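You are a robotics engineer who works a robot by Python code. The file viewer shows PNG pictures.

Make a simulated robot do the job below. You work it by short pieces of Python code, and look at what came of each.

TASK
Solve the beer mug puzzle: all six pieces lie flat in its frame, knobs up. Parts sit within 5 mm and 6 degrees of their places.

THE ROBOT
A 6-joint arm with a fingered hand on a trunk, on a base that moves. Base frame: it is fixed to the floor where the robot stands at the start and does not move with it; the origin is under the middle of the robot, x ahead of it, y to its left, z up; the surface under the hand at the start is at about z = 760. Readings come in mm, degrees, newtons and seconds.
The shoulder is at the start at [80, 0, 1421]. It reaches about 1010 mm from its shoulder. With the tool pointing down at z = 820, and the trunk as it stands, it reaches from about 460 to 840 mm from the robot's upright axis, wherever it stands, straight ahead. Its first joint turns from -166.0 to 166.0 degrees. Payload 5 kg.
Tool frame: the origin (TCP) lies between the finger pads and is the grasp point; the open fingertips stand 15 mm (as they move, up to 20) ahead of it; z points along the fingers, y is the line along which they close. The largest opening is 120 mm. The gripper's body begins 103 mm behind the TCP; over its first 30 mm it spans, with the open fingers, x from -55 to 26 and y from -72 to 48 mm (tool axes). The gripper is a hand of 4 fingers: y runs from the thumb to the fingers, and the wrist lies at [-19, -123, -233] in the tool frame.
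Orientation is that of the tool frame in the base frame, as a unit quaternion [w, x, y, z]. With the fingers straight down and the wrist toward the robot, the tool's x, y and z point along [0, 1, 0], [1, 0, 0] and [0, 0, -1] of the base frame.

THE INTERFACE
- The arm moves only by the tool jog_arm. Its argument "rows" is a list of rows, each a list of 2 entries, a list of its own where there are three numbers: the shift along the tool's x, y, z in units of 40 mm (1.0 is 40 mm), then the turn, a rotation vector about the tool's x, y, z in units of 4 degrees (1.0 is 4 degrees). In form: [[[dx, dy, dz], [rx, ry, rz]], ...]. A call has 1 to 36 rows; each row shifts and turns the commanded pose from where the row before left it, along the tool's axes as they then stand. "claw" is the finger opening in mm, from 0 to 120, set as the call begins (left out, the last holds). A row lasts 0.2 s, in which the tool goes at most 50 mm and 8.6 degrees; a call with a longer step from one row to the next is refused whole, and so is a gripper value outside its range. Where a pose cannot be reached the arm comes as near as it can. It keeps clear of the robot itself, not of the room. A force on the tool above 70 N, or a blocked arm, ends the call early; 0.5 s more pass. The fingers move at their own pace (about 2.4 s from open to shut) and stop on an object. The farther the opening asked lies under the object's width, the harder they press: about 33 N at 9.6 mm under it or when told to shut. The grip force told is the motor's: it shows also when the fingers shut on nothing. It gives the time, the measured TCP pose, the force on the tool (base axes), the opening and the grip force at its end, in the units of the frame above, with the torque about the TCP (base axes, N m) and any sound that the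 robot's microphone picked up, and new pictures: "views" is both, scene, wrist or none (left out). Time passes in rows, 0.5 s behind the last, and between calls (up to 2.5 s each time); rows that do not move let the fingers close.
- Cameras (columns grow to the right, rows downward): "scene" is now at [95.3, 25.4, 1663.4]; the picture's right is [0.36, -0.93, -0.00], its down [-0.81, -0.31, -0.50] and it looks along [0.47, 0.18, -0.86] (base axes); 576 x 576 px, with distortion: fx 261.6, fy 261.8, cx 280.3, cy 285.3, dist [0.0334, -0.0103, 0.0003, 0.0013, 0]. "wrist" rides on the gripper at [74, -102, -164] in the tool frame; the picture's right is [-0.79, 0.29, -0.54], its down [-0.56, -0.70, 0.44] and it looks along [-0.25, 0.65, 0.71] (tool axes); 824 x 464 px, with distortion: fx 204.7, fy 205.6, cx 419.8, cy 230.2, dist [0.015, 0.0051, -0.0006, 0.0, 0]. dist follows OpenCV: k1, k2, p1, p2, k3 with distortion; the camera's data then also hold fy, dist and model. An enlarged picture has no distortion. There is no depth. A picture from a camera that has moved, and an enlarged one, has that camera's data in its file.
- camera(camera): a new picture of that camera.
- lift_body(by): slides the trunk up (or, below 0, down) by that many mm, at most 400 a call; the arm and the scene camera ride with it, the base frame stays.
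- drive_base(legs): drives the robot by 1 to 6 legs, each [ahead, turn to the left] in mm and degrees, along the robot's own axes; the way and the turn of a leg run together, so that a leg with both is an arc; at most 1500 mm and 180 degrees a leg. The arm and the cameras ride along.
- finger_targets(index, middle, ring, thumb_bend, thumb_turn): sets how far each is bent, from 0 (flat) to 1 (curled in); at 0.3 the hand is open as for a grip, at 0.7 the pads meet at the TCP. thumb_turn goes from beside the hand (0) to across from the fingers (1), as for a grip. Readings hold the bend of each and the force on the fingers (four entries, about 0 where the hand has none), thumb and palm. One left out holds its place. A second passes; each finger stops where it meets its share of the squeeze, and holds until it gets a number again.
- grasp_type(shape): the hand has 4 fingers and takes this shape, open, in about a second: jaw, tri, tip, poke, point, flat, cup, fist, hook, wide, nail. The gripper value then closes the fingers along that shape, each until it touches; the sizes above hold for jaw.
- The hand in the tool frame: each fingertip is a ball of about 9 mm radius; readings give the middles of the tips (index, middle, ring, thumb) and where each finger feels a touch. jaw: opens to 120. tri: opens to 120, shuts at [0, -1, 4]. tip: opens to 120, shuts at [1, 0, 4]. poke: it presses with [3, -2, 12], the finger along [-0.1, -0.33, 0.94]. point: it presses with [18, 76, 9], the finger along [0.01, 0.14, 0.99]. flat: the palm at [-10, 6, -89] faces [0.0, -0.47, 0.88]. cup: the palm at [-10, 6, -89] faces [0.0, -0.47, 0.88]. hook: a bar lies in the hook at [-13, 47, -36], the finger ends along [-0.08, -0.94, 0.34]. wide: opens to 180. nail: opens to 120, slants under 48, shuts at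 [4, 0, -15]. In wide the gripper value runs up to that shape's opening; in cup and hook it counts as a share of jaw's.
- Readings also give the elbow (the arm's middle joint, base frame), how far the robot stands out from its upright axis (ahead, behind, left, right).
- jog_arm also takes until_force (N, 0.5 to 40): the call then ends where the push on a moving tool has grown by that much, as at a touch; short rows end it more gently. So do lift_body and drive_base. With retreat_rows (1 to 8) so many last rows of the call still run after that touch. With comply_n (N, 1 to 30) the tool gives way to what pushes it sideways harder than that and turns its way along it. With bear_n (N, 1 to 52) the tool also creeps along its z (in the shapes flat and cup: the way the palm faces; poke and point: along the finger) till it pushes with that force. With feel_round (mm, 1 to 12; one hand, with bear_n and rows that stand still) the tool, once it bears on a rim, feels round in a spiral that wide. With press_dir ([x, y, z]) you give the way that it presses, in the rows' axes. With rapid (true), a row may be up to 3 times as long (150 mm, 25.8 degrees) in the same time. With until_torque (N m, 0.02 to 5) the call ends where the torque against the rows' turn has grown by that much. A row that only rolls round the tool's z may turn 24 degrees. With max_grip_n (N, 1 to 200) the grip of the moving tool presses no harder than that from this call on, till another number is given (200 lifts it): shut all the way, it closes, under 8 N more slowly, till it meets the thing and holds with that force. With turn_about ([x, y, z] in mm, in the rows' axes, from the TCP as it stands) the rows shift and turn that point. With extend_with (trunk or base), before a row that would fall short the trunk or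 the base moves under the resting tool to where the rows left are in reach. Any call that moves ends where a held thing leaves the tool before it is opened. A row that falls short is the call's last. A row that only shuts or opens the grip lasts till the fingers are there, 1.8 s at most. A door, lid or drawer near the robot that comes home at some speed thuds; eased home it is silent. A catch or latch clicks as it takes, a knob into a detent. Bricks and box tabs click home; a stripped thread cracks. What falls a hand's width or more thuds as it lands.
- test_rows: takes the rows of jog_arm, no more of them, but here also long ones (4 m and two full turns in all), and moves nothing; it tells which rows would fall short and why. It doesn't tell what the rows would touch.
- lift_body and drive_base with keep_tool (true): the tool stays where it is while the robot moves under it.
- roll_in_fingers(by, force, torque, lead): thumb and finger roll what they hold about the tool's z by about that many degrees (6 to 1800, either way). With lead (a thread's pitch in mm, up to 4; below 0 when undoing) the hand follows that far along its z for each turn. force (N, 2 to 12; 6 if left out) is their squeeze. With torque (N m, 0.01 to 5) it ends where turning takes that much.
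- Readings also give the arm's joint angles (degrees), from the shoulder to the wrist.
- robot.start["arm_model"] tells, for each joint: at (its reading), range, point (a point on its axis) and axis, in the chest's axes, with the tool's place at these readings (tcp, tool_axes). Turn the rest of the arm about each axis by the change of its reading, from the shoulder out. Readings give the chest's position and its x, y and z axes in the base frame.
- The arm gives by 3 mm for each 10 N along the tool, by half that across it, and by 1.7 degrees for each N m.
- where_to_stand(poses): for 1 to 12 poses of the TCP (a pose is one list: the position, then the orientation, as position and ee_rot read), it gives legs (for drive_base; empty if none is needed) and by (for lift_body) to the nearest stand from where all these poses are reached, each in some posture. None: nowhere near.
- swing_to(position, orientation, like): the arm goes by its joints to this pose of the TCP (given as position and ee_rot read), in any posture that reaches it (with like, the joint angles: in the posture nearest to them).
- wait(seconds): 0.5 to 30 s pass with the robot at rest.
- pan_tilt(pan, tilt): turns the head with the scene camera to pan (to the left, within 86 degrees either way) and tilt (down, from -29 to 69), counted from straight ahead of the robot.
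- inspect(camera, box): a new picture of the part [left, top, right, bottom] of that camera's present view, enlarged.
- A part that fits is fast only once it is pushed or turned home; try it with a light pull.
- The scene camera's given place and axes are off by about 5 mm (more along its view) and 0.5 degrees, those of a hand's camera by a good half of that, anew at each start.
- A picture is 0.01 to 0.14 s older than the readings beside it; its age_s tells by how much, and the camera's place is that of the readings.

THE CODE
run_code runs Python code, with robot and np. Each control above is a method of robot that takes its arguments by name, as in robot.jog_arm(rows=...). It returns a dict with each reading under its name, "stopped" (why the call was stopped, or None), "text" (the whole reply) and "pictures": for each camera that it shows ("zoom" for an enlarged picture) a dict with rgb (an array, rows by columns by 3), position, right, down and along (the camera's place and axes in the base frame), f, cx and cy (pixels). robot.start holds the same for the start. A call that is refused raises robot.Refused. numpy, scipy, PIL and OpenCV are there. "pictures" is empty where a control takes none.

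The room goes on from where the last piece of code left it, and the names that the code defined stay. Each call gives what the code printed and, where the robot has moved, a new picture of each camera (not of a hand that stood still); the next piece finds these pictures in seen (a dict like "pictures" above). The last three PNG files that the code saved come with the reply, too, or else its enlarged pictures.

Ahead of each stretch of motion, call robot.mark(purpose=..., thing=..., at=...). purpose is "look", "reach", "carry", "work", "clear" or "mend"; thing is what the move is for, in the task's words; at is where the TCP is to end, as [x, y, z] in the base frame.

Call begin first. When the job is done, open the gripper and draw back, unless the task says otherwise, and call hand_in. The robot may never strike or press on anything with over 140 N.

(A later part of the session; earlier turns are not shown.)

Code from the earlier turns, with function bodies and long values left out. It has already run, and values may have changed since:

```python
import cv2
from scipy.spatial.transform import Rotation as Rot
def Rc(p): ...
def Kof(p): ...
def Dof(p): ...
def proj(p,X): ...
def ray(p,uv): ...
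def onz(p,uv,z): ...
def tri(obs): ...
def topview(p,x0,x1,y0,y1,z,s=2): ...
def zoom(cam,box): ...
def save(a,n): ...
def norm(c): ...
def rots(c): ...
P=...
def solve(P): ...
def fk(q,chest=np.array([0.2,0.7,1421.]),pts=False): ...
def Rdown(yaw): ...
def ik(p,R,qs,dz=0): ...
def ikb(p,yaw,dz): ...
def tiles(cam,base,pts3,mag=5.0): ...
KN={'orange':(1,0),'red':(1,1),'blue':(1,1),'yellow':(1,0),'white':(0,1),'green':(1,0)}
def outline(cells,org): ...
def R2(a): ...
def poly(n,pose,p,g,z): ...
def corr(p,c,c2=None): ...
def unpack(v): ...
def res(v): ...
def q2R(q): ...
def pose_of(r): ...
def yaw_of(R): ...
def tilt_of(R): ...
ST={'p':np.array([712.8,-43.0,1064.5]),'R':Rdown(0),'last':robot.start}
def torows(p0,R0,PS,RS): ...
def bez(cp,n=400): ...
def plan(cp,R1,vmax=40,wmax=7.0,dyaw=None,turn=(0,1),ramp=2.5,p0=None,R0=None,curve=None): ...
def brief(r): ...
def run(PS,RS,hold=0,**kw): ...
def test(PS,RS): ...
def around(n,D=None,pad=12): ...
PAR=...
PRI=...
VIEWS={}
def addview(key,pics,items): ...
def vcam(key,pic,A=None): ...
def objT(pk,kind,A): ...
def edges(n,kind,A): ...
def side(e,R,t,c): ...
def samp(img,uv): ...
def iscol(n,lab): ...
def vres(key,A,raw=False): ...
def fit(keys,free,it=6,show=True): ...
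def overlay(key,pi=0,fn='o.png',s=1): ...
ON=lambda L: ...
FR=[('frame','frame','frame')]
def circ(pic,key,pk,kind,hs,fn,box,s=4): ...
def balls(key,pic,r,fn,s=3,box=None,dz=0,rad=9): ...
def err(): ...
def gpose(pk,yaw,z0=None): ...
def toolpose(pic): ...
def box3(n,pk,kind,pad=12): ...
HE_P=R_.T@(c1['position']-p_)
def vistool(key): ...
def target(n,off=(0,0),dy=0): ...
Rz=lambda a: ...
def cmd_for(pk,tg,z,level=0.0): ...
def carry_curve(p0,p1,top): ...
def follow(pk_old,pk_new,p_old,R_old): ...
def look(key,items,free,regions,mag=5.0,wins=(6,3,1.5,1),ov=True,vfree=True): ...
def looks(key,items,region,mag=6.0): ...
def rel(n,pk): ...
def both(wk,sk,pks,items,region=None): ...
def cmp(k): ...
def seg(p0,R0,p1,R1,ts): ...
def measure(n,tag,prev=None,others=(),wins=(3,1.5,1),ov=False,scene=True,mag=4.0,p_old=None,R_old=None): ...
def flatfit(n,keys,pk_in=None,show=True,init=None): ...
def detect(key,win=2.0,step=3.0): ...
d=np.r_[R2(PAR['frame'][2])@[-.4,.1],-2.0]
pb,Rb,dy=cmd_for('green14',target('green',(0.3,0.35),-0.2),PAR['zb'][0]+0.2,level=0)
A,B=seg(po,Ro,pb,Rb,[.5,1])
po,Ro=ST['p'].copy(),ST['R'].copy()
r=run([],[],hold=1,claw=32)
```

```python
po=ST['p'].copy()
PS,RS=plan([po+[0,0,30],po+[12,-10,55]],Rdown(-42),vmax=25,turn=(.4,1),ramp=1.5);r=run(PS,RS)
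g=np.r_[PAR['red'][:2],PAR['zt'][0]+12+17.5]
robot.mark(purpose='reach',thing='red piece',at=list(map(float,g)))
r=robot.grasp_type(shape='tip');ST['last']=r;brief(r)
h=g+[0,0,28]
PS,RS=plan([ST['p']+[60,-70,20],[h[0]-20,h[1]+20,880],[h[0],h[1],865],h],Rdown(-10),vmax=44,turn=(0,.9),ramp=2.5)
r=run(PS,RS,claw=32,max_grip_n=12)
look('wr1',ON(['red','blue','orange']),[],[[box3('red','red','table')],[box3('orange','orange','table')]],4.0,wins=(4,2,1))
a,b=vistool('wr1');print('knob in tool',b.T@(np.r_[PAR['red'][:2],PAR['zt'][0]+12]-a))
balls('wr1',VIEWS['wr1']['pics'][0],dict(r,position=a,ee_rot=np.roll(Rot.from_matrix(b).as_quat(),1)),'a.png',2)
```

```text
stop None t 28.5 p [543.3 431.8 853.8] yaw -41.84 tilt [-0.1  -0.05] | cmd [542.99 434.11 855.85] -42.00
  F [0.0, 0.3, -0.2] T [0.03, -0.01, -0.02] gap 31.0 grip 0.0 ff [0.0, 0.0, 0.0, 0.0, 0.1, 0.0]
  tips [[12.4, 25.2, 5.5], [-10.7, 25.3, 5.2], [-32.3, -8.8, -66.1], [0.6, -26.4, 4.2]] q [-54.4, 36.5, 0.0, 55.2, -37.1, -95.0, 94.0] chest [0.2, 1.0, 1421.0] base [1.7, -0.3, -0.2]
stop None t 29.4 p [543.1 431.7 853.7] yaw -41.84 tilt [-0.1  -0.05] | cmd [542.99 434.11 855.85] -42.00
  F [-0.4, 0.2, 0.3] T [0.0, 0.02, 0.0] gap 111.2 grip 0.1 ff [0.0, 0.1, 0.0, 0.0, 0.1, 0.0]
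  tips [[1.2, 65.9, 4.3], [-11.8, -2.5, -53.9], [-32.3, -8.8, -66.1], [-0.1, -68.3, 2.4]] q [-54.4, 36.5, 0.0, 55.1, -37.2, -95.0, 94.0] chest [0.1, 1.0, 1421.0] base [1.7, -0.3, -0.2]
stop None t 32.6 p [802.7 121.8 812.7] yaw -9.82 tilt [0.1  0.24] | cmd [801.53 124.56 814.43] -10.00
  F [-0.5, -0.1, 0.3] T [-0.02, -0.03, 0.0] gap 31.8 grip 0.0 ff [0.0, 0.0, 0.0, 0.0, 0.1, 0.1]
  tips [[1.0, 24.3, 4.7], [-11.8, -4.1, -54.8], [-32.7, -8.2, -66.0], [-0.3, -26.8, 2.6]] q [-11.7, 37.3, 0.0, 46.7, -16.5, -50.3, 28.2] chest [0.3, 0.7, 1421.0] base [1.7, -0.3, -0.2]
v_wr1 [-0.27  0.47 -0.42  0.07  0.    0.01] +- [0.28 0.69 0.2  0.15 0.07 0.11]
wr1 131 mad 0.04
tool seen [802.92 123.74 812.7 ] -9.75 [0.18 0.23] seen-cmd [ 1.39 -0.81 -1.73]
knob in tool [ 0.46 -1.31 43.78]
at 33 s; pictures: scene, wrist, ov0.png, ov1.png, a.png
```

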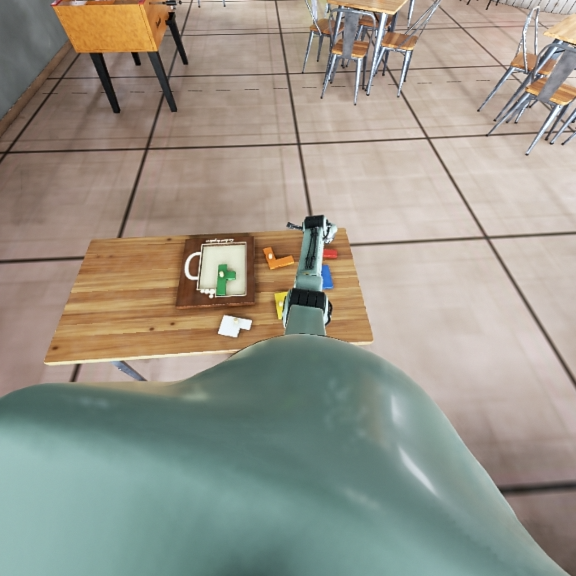

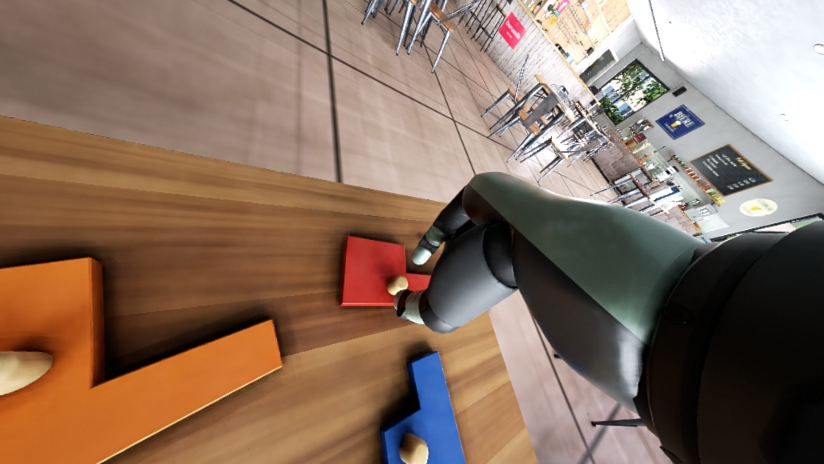

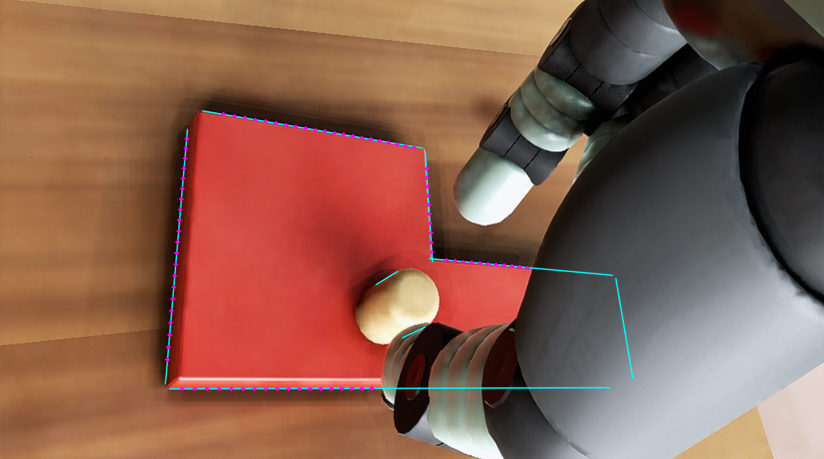

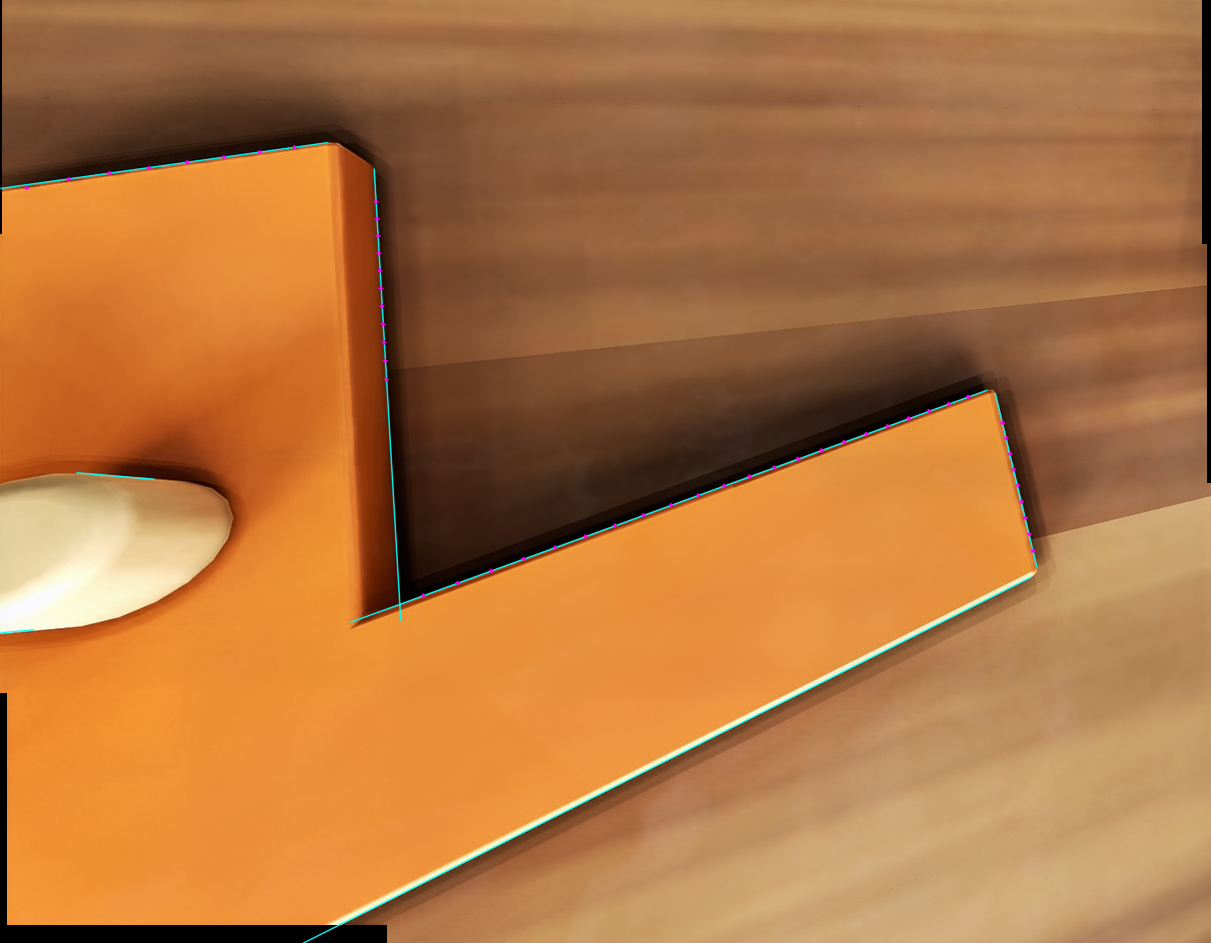

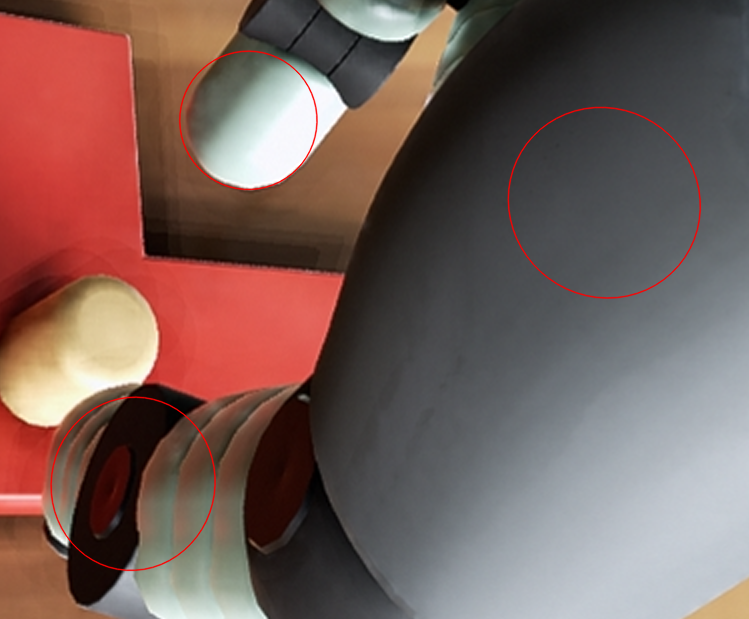

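```python
KT=np.array([0.4,-0.7,17.0])
def descend_to(n,key):
    a,b=vistool(key);kw=np.r_[PAR[n][:2],PAR['zt'][0]+12]
    d=kw-(a+b@KT);pc=ST['p']+d;print('shift',d)
    PS,RS=plan([[pc[0],pc[1],ST['p'][2]-6],pc],ST['R'],vmax=11,ramp=1.5)
    return run(PS,RS)
r=descend_to('red','wr1')
r=run([],[],hold=1,claw=0,max_grip_n=12);print(r.get('touch'))
PAR['red1']=np.r_[PAR['red'],PAR['zt'][0],0,0]
look('wr2',[('red','red1','free')]+ON(['blue','orange']),['red1'],[[box3('red','red','table')],[box3('orange','orange','table')]],4.0,wins=(4,2,1),ov=False)
overlay('wr2',0,'a.png')
a,b=vistool('wr2');print(PAR['red'],'knob in tool',b.T@(np.r_[PAR['red1'][:2],PAR['red1'][3]+12]-a))
```

```text
shift [ -0.7    0.25 -26.77]
stop None t 33.8 p [802.2 123.3 787.7] yaw -9.82 tilt [0.09 0.07] | cmd [800.84 124.81 787.66] -10.00
  F [0.6, -0.1, 1.1] T [0.0, -0.07, 0.01] gap 31.8 grip 0.1 ff [0.6, 0.0, 0.1, 0.0, 0.0, 0.0]
  tips [[1.0, 24.3, 4.7], [-11.8, -4.1, -54.8], [-32.7, -8.2, -66.0], [-0.3, -26.8, 2.6]] q [-11.8, 39.0, 0.0, 39.2, -18.2, -44.7, 30.7] chest [0.0, 0.7, 1421.0] base [1.7, -0.3, -0.2]
stop None t 35.0 p [802.4 123.1 788.2] yaw -9.82 tilt [-0.01 -0.16] | cmd [800.84 124.81 787.66] -10.00
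  F [0.7, -0.2, 2.7] T [0.0, -0.03, -0.01] gap 7.9 grip 11.5 ff [5.9, 0.0, 0.0, 0.1, 4.3, 0.0]
  tips [[3.2, 11.1, 6.0], [-11.5, -4.3, -55.8], [-32.7, -8.2, -66.0], [0.3, -20.0, 3.8]] q [-11.7, 38.9, 0.0, 39.5, -18.2, -44.8, 30.7] chest [0.0, 0.6, 1421.0] base [1.7, -0.3, -0.2]
[[3.9, 8.3, 10.8], None, None, [1.2, -12.0, 4.1]]
red1 [805.41 124.71  17.6  744.36   4.77  -2.92] +- [0.68 0.29 0.5  1.86 1.35 1.36]
v_wr2 [ 0.2   1.01 -1.04 -0.04 -0.03  0.03] +- [0.39 0.71 0.75 0.2  0.21 0.13]
wr2 111 mad 0.04
tool seen [802.19 123.69 787.85] -9.88 [0.23 0.13] seen-cmd [ 1.35 -1.12  0.19]
[801.53 124.56  16.8 ] knob in tool [ 1.45  3.09 31.49]
at 35 s; pictures: scene, wrist, a.png
```

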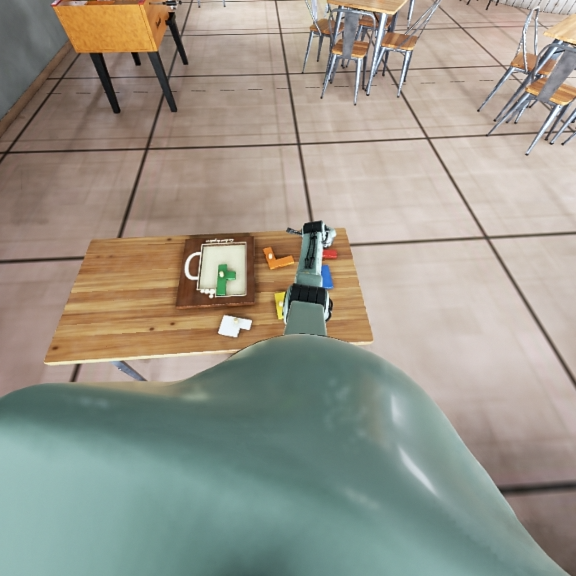

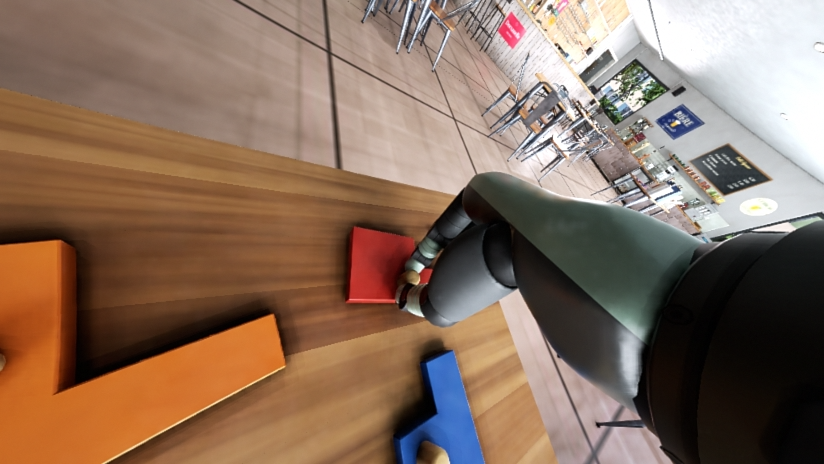

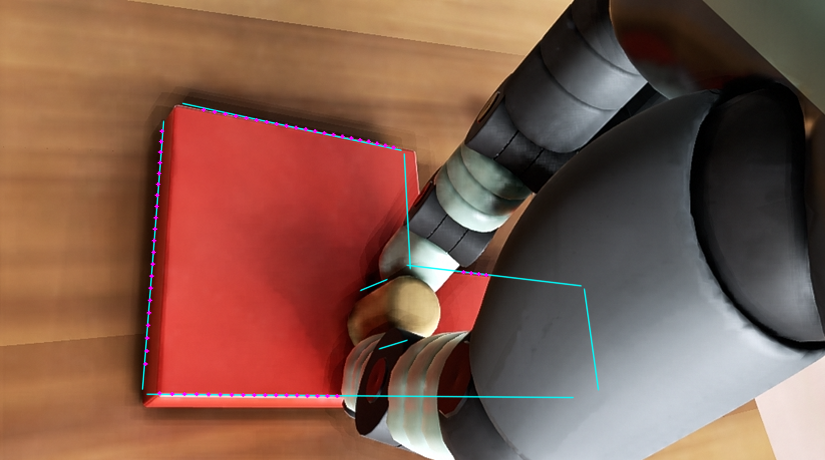

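```python
HE_P=HE_P+np.array([1.3,-1.85,-3.2])
PAR['red_t']=PAR['red'].copy();PAR['red_t'][:2]+=Rdown(-10)[:2,1]*-2
V=VIEWS['wr2'];V['items']=[('red','red_t','table')]+ON(['blue','orange']);PAR['v_wr2'][:]=0
for win in(3,1.5,1):
    detect('wr2',win);fit(['wr2'],['red_t','v_wr2'],show=win==1)
overlay('wr2',0,'a.png')
a,b=vistool('wr2');print(a-ST['p'],'knob in tool',b.T@(np.r_[PAR['red_t'][:2],PAR['zt'][0]+12]-a))
a,b=vistool('wr1');print('before: knob in tool',b.T@(np.r_[PAR['red'][:2],PAR['zt'][0]+12]-a))
z=zoom('wrist',[350,235,487,312]);save(np.clip(255*(z['rgb']/255.)**.7,0,255).astype(np.uint8),'b.png')
```

```text
red_t [799.31 125.05  16.75] +- [0.22 0.2  0.13]
v_wr2 [ 0.2   0.94 -1.03 -0.06 -0.02  0.02] +- [0.24 0.68 0.22 0.19 0.07 0.12]
wr2 113 mad 0.02
[ 2.94 -2.7  -3.01] knob in tool [ 2.08 -4.86 15.74]
before: knob in tool [ 1.76 -3.16 40.58]
at 35 s; pictures: a.png, b.png
```

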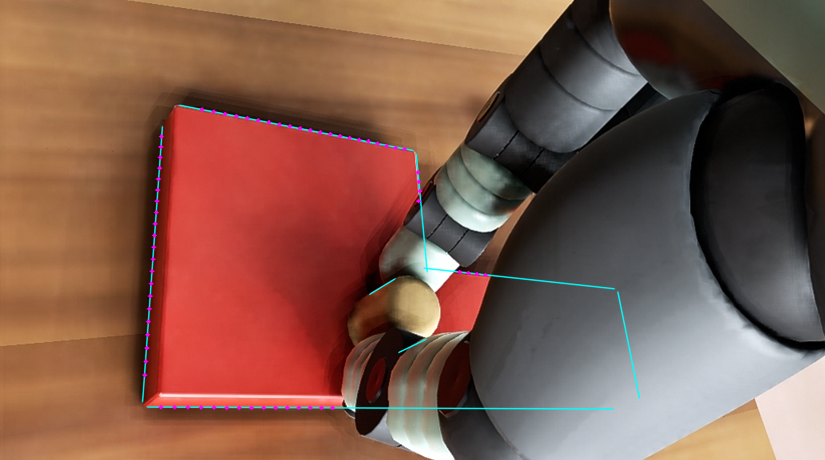

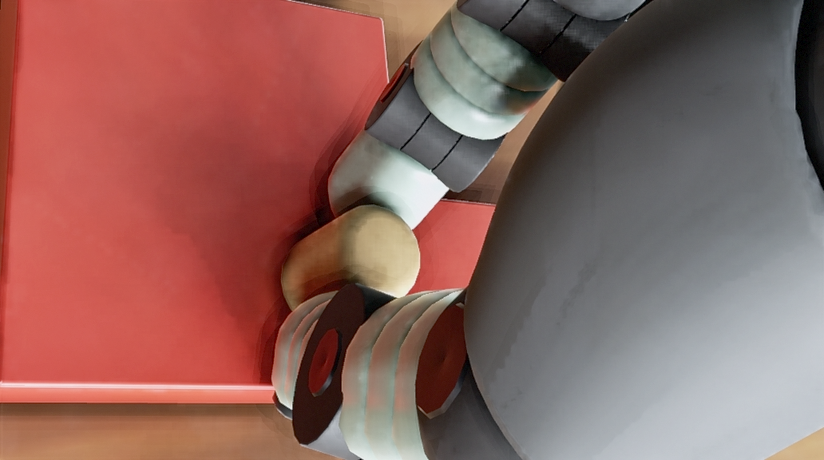

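```python
PAR['red1']=np.r_[PAR['red_t'],PAR['zt'][0],0,0]
po,Ro=ST['p'].copy(),ST['R'].copy()
pc,Rcm,dy=cmd_for('red1',target('red',(.1,.3)),PAR['zb'][0]+25)
robot.mark(purpose='carry',thing='red piece',at=[float(pc[0]),float(pc[1]),799.0])
cv=carry_curve(po,pc,858)
PS,RS=plan(None,Rcm,curve=cv,dyaw=dy,turn=(.08,.88),vmax=36,wmax=7.5,ramp=3)
r=run(PS,RS);print(r.get('touch'))
measure('red','2','red1',others=['green'],wins=(6,3,1.5,1),p_old=po,R_old=Ro)
overlay('sred2',0,'b.png',2)
```

```text
stop None t 39.2 p [539.5 361.4 823.5] yaw 88.17 tilt [-0.   -0.11] | cmd [537.81 362.23 824.56] 88.17
  F [-0.3, -0.5, -0.4] T [0.0, -0.01, 0.0] gap 11.1 grip 12.3 ff [11.3, 0.1, 0.0, 0.0, 11.6, 0.0]
  tips [[2.1, 10.3, 4.8], [-11.2, -2.7, -69.2], [-33.0, -5.1, -77.4], [0.3, -17.9, 3.0]] q [-26.6, 21.9, 0.0, 74.5, 32.6, -78.7, -63.1] chest [0.6, 0.8, 1421.0] base [1.7, -0.3, -0.2]
[[1.3, 4.7, 4.4], None, None, [-0.1, -10.5, 2.5]]
red2 [539.06 357.01 117.39 792.73  -1.52  -1.92] +- [0.16 0.37 0.15 0.83 0.68 0.3 ]
v_wred2 [1.22 2.08 0.26 0.06 0.14 0.05] +- [0.39 0.28 0.18 0.05 0.07 0.03]
wred2 455 mad 0.06
tool seen [540.44 360.51 819.51] 88.26 [-0.01 -0.06] seen-cmd [ 2.63 -1.72 -5.05]
red2 [539.06 357.02 117.37 792.73  -1.51  -1.9 ] +- [0.14 0.27 0.14 0.59 0.48 0.28]
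v_sred2 [ 0.9  -0.09  0.39  0.02 -0.04 -0.03] +- [1.05 1.01 0.84 0.05 0.06 0.05]
v_wred2 [1.27 2.04 0.25 0.06 0.13 0.05] +- [0.35 0.27 0.16 0.05 0.07 0.03]
sred2 684 mad 0.10
wred2 455 mad 0.06
red off up -0.28 left -3.56 yaw 2.45 h 23.90 tilt [-1.51 -1.9 ] corners h 20.9..26.2
at 39 s; pictures: scene, wrist, ov0.png, b.png
```

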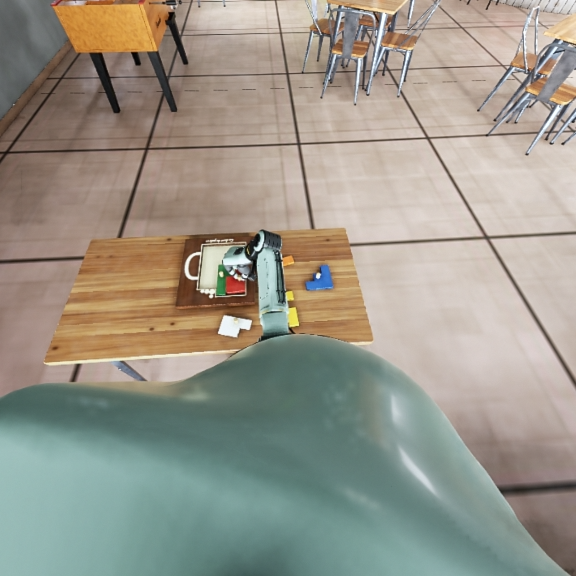

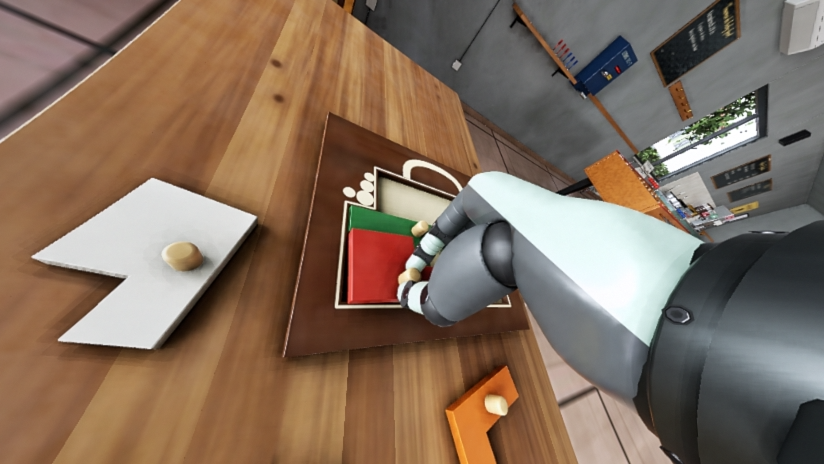

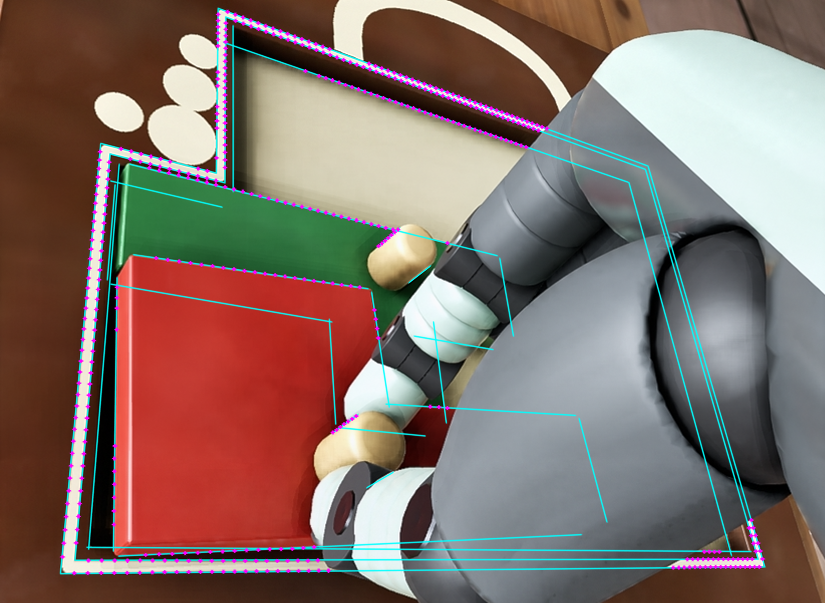

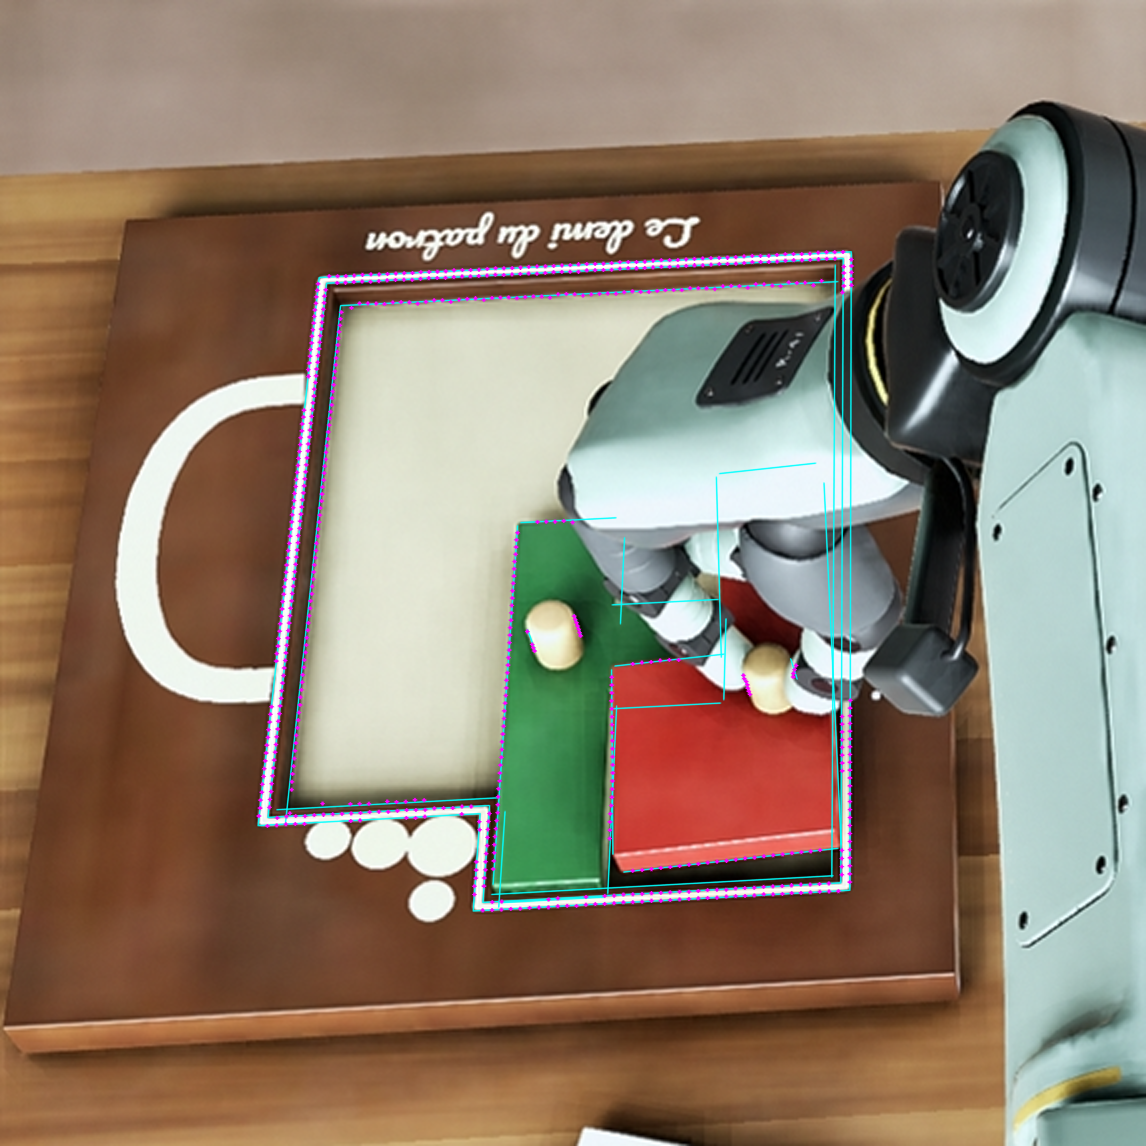

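```python
from scipy.optimize import minimize
def cont(n,pose,g): return (poly(n,np.array(pose[:3],float),36,g,0)[:,:2]-PAR['frame'][:2])
def sdist(C,pts):
    C=C.astype(np.float32).reshape(-1,1,2);return np.array([cv2.pointPolygonTest(C,(float(x),float(y)),True) for x,y in pts])
def gaps(n,pose,others,full=False):
    C=cont(n,pose,.5);F=cont('frame',PAR['frame'],-.5);out={'wall':np.r_[sdist(F,C),-sdist(C,F)]}
    for m in others:
        O=cont(m,PAR[m+'_in'],.5);out[m]=np.r_[-sdist(O,C),-sdist(C,O)]
    return np.concatenate(list(out.values())) if full else {k:round(float(v.min()),2) for k,v in out.items()}
def best(n,others):
    f=lambda x:np.log(np.exp(-8*np.clip(gaps(n,target(n,x[:2],x[2]),others,True),-5,10)).sum())/8+.01*(x**2).sum()
    r=minimize(f,np.zeros(3),method='Nelder-Mead',options=dict(initial_simplex=np.r_[np.zeros((1,3)),np.eye(3)*.4],xatol=.01,fatol=.001))
    t=target(n,r.x[:2],r.x[2]);print('best',r.x,gaps(n,t,others));return t
def step(n,pk,tag,tg,h,others,level=1,ts=(.3,.7,1),zs=None,hold=0,**kw):
    po,Ro=ST['p'].copy(),ST['R'].copy()
    pb,Rb,dy=cmd_for(pk,tg,PAR['zb'][0]+h,level=level);print('move',pb-po,'turn %.2f'%dy)
    A,B=seg(po,Ro,pb,Rb,list(ts))
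    if zs is not None:
        for a,t in zip(A,zs):a[2]=po[2]+(pb[2]-po[2])*t
    r=run(A,B,hold=hold,**kw);print(r.get('touch'))
    k=measure(n,tag,pk,others=others,p_old=po,R_old=Ro);print(gaps(n,PAR[k],others));return k
for win in(1.5,1):
    for k in('wred2','sred2'):detect(k,win)
    fit(['wred2','sred2','wgreen15f','wgreen16f'],['green_in','red2','v_wred2','v_sred2'],show=False)
rel('green','green_in');rel('red','red2')
tr=best('red',['green'])
step('red','red2','3',tr,14.5,['green'],ts=(.3,.7,1,1),zs=(.15,.45,.8,1))
```

```text
green off up 0.23 left 0.59 yaw -0.12
red off up -0.29 left -3.56 yaw 2.45 h 23.91 tilt [-1.52 -1.91] corners h 20.9..26.2
best [0.1  0.2  0.07] {'wall': 1.04, 'green': 1.04}
move [ 0.02  2.74 -9.26] turn -2.38
stop None t 40.4 p [538.7 364.4 814.9] yaw 85.96 tilt [1.79 2.  ] | cmd [537.82 364.96 815.29] 85.77
  F [-0.4, 0.1, -0.7] T [0.0, -0.06, -0.01] gap 11.1 grip 12.2 ff [11.4, 0.0, 0.0, 0.0, 11.5, 0.1]
  tips [[2.1, 10.3, 4.8], [-11.2, -2.7, -69.2], [-33.0, -5.1, -77.4], [0.3, -17.9, 3.0]] q [-25.9, 22.0, 0.0, 71.9, 34.8, -76.5, -62.3] chest [0.1, 0.9, 1421.0] base [1.7, -0.3, -0.2]
[[1.8, 5.2, 5.1], None, None, [0.8, -10.2, 3.4]]
red3 [537.62 360.21 115.06 782.93   0.25   0.15] +- [0.15 0.42 0.19 0.86 0.74 0.31]
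v_wred3 [-0.18  1.5  -0.52  0.16  0.02 -0.03] +- [0.33 0.26 0.16 0.05 0.07 0.03]
wred3 469 mad 0.05
tool seen [540.07 362.73 809.83] 85.85 [1.79 1.96] seen-cmd [ 2.24 -2.23 -5.47]
red3 [537.65 360.32 115.05 782.65   0.5    0.13] +- [0.14 0.29 0.18 0.58 0.49 0.29]
v_sred3 [ 0.64 -0.39 -0.02 -0.01 -0.02 -0.01] +- [1.06 1.01 0.8  0.05 0.06 0.05]
v_wred3 [-0.19  1.52 -0.53  0.16  0.02 -0.03] +- [0.31 0.25 0.15 0.05 0.06 0.03]
sred3 703 mad 0.09
wred3 469 mad 0.05
red off up -0.17 left 0.03 yaw 0.12 h 13.82 tilt [0.5  0.13] corners h 13.6..14.3
{'wall': 0.72, 'green': 1.33}
at 40 s; pictures: scene, wrist, ov0.png
```

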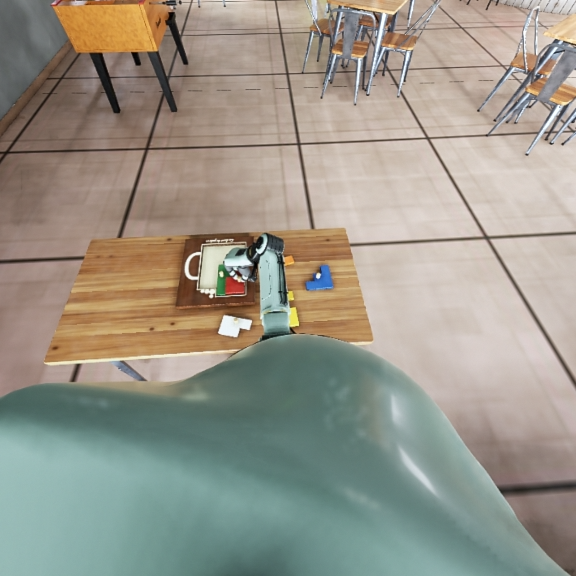

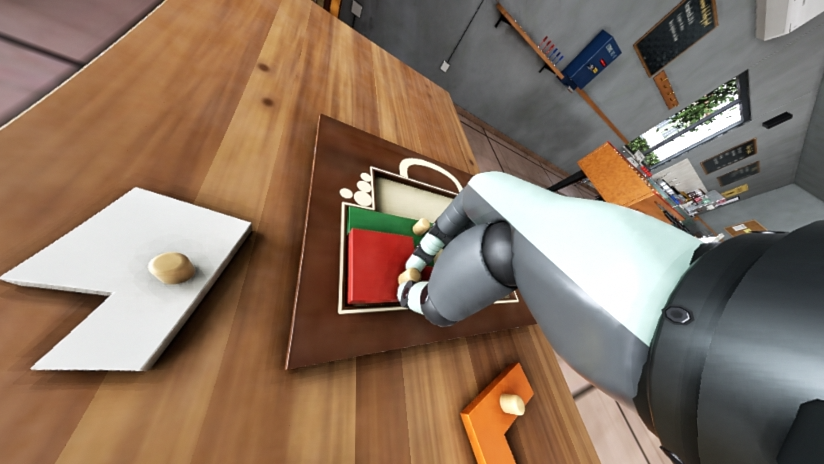

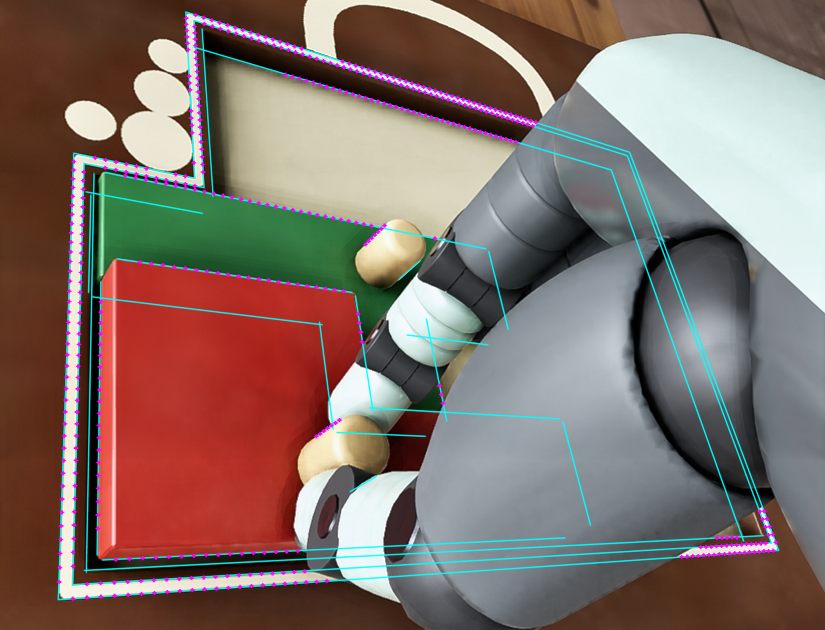

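```python
step('red','red3','4',tr,0.0,['green'],level=0,ts=(.6,1,1,1,1,1),zs=(.08,.24,.45,.68,.88,1),until_force=4)
flatfit('red',['wred4'],init=PAR['red4'])
```

```text
move [  0.18   0.27 -13.82] turn -0.05
stop None t 41.9 p [539.  363.7 800.2] yaw 85.85 tilt [1.67 1.77] | cmd [538.   365.24 801.47] 85.72
  F [0.0, -0.3, -1.1] T [-0.03, -0.02, 0.0] gap 9.4 grip 11.7 ff [11.8, 0.1, 0.0, 0.0, 11.9, 0.0]
  tips [[2.8, 12.1, 4.8], [-11.2, -2.7, -69.2], [-33.0, -5.1, -77.4], [0.5, -16.9, 3.0]] q [-26.0, 22.2, 0.0, 69.4, 35.1, -74.5, -63.7] chest [0.3, 0.9, 1421.0] base [1.7, -0.3, -0.2]
[[1.8, 6.0, 5.3], None, None, [0.1, -9.8, 2.9]]
red4 [472.1  224.31 110.56 923.28  31.08  -0.15] +- [100. 100. 100. 100. 100. 100.]
v_wred4 [-0.01  2.3  -0.86  0.13  0.06  0.02] +- [0.37 0.57 0.3  0.11 0.09 0.1 ]
wred4 382 mad 0.05
tool seen [540.39 363.16 796.4 ] 85.87 [1.78 1.92] seen-cmd [ 2.39 -2.08 -5.08]
red4 [472.1  224.31 110.56 923.28  31.08  -0.15] +- [100. 100. 100. 100. 100. 100.]
v_sred4 [ 0.77 -0.26  0.2   0.   -0.03 -0.03] +- [1.1  1.05 0.8  0.05 0.06 0.05]
v_wred4 [ 0.01  2.29 -0.87  0.12  0.06  0.01] +- [0.37 0.57 0.3  0.11 0.09 0.1 ]
sred4 646 mad 0.10
wred4 382 mad 0.05
red off up -116.94 left -95.69 yaw -4.37 h 154.44 tilt [31.08 -0.15] corners h 135.8..183.8
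{'wall': -148.05, 'green': 107.54}
red off up -116.94 left -95.69 yaw -4.37
    wred4f []
at 42 s; pictures: scene, wrist, ov0.png
```

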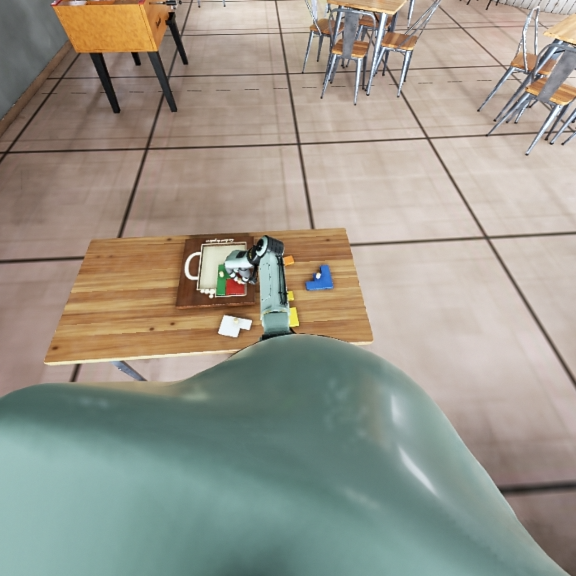

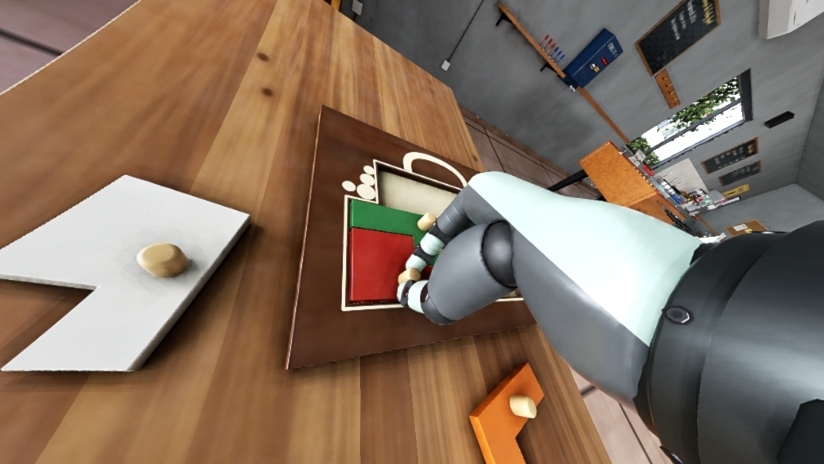

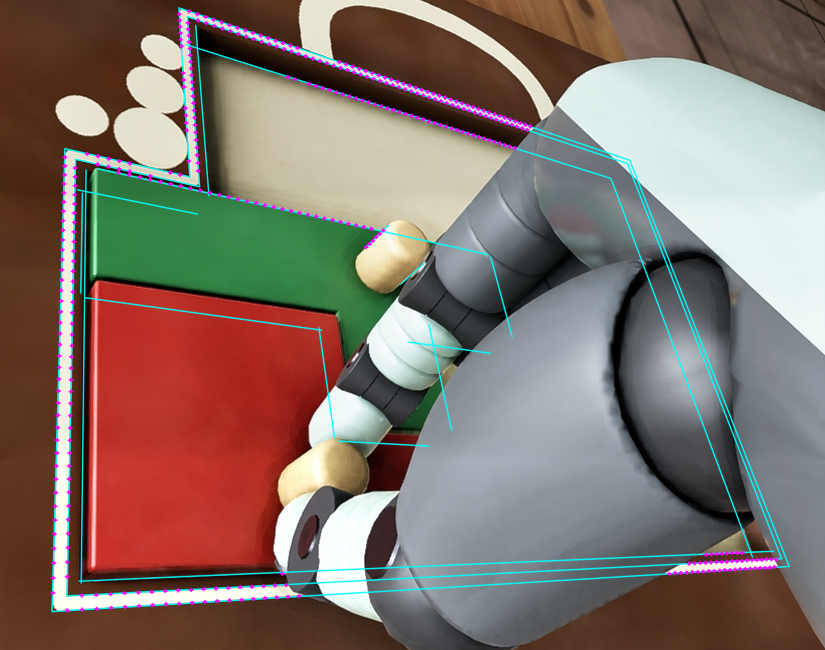

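```python
_detect2=detect
def detect(key,win=2.0,step=3.0):
    _detect2(key,win,step);V=VIEWS[key];keep=[];F=cont('frame',PAR['frame'],-.5)
    placed=[(m,pk) for m,pk,kd in V['items'] if kd=='in']
    for o in V['obs']:
        tag=o['id'][0]
        if tag in('b','fb') and o['kind']!='table':
            cp=vcam(key,V['pics'][o['pi']]);R,t=objT(o['pk'],o['kind'],PAR);e={e[0]:e for e in edges(o['n'],o['kind'],PAR)}[o['id']]
            a,b=R@e[1]+t,R@e[2]+t;z=min(a[2],b[2])-e[4];ok=np.ones(len(o['uv']),bool);near=np.linalg.norm((a+b)[:2]/2-PAR['frame'][:2])<190
            if near and tag=='b' and z<PAR['zf'][0]+1.0: ok&=sdist(F,onz(cp,o['uv'],PAR['zf'][0])[:,:2]-PAR['frame'][:2])>1.2
            if near and z<PAR['zb'][0]+13:
                X=onz(cp,o['uv'],PAR['zb'][0]+12)[:,:2]-PAR['frame'][:2];X2=onz(cp,o['uv'],(PAR['zb'][0]+12+z)/2)[:,:2]-PAR['frame'][:2]
                for m,pk in placed:
                    if pk!=o['pk']: O=cont(m,PAR[pk],.5);ok&=(sdist(O,X)<-1.2)&(sdist(O,X2)<0)
            if ok.sum()<3: continue
            o['uv'],o['d']=o['uv'][ok],o['d'][ok]
        keep.append(o)
    V['obs']=keep
def measure(n,tag,prev=None,others=(),wins=(3,1.5,1),scene=True,mag=4.0,p_old=None,R_old=None,sd=(3,3,3,2,3,3)):
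    pk=n+tag
    if prev is not None: follow(prev,pk,p_old,R_old)
    PRI[pk]=(PAR[pk].copy(),np.array(sd,float))
    items=[(n,pk,'free')]+FR+[(m,m+'_in','in') for m in others]
    look('w'+pk,items,[pk],[[box3(n,pk,'free'),box3('frame','frame','frame')]],mag,wins=wins,ov=False)
    if scene: both('w'+pk,'s'+pk,[pk],items)
    rel(n,pk);overlay('w'+pk,0,'ov0.png')
    return pk
PAR['red4']=np.r_[tr,PAR['zb'][0],0,0];PRI['red4']=(PAR['red4'].copy(),np.array([3,3,3,2,3,3.]))
for win in(1.5,1,1):
    for k in('wred4','sred4'):detect(k,win)
    fit(['wred4','sred4'],['red4','v_wred4','v_sred4'],show=False)
rel('red','red4');flatfit('red',['wred4','sred4'],init=PAR['red4']);print(gaps('red',PAR['red_in'],['green']))
overlay('wred4f',0,'a.png',2);overlay('sred4f',0,'b.png',2)
```

```text
red off up 0.45 left 0.89 yaw -0.30 h -0.21 tilt [1.61 0.1 ] corners h -1.2..1.4
red off up 1.25 left 1.04 yaw -0.03
    wred4f [(('t', 4), 4, -0.05), (('t', 5), 21, 0.17), (('k', 1), 7, -0.03)]
    sred4f [(('t', 4), 6, -0.01), (('t', 5), 21, -0.05), (('k', 1), 7, -0.51), (('k', -1), 4, 0.11)]
{'wall': 1.99, 'green': -0.14}
at 42 s; pictures: a.png, b.png
```

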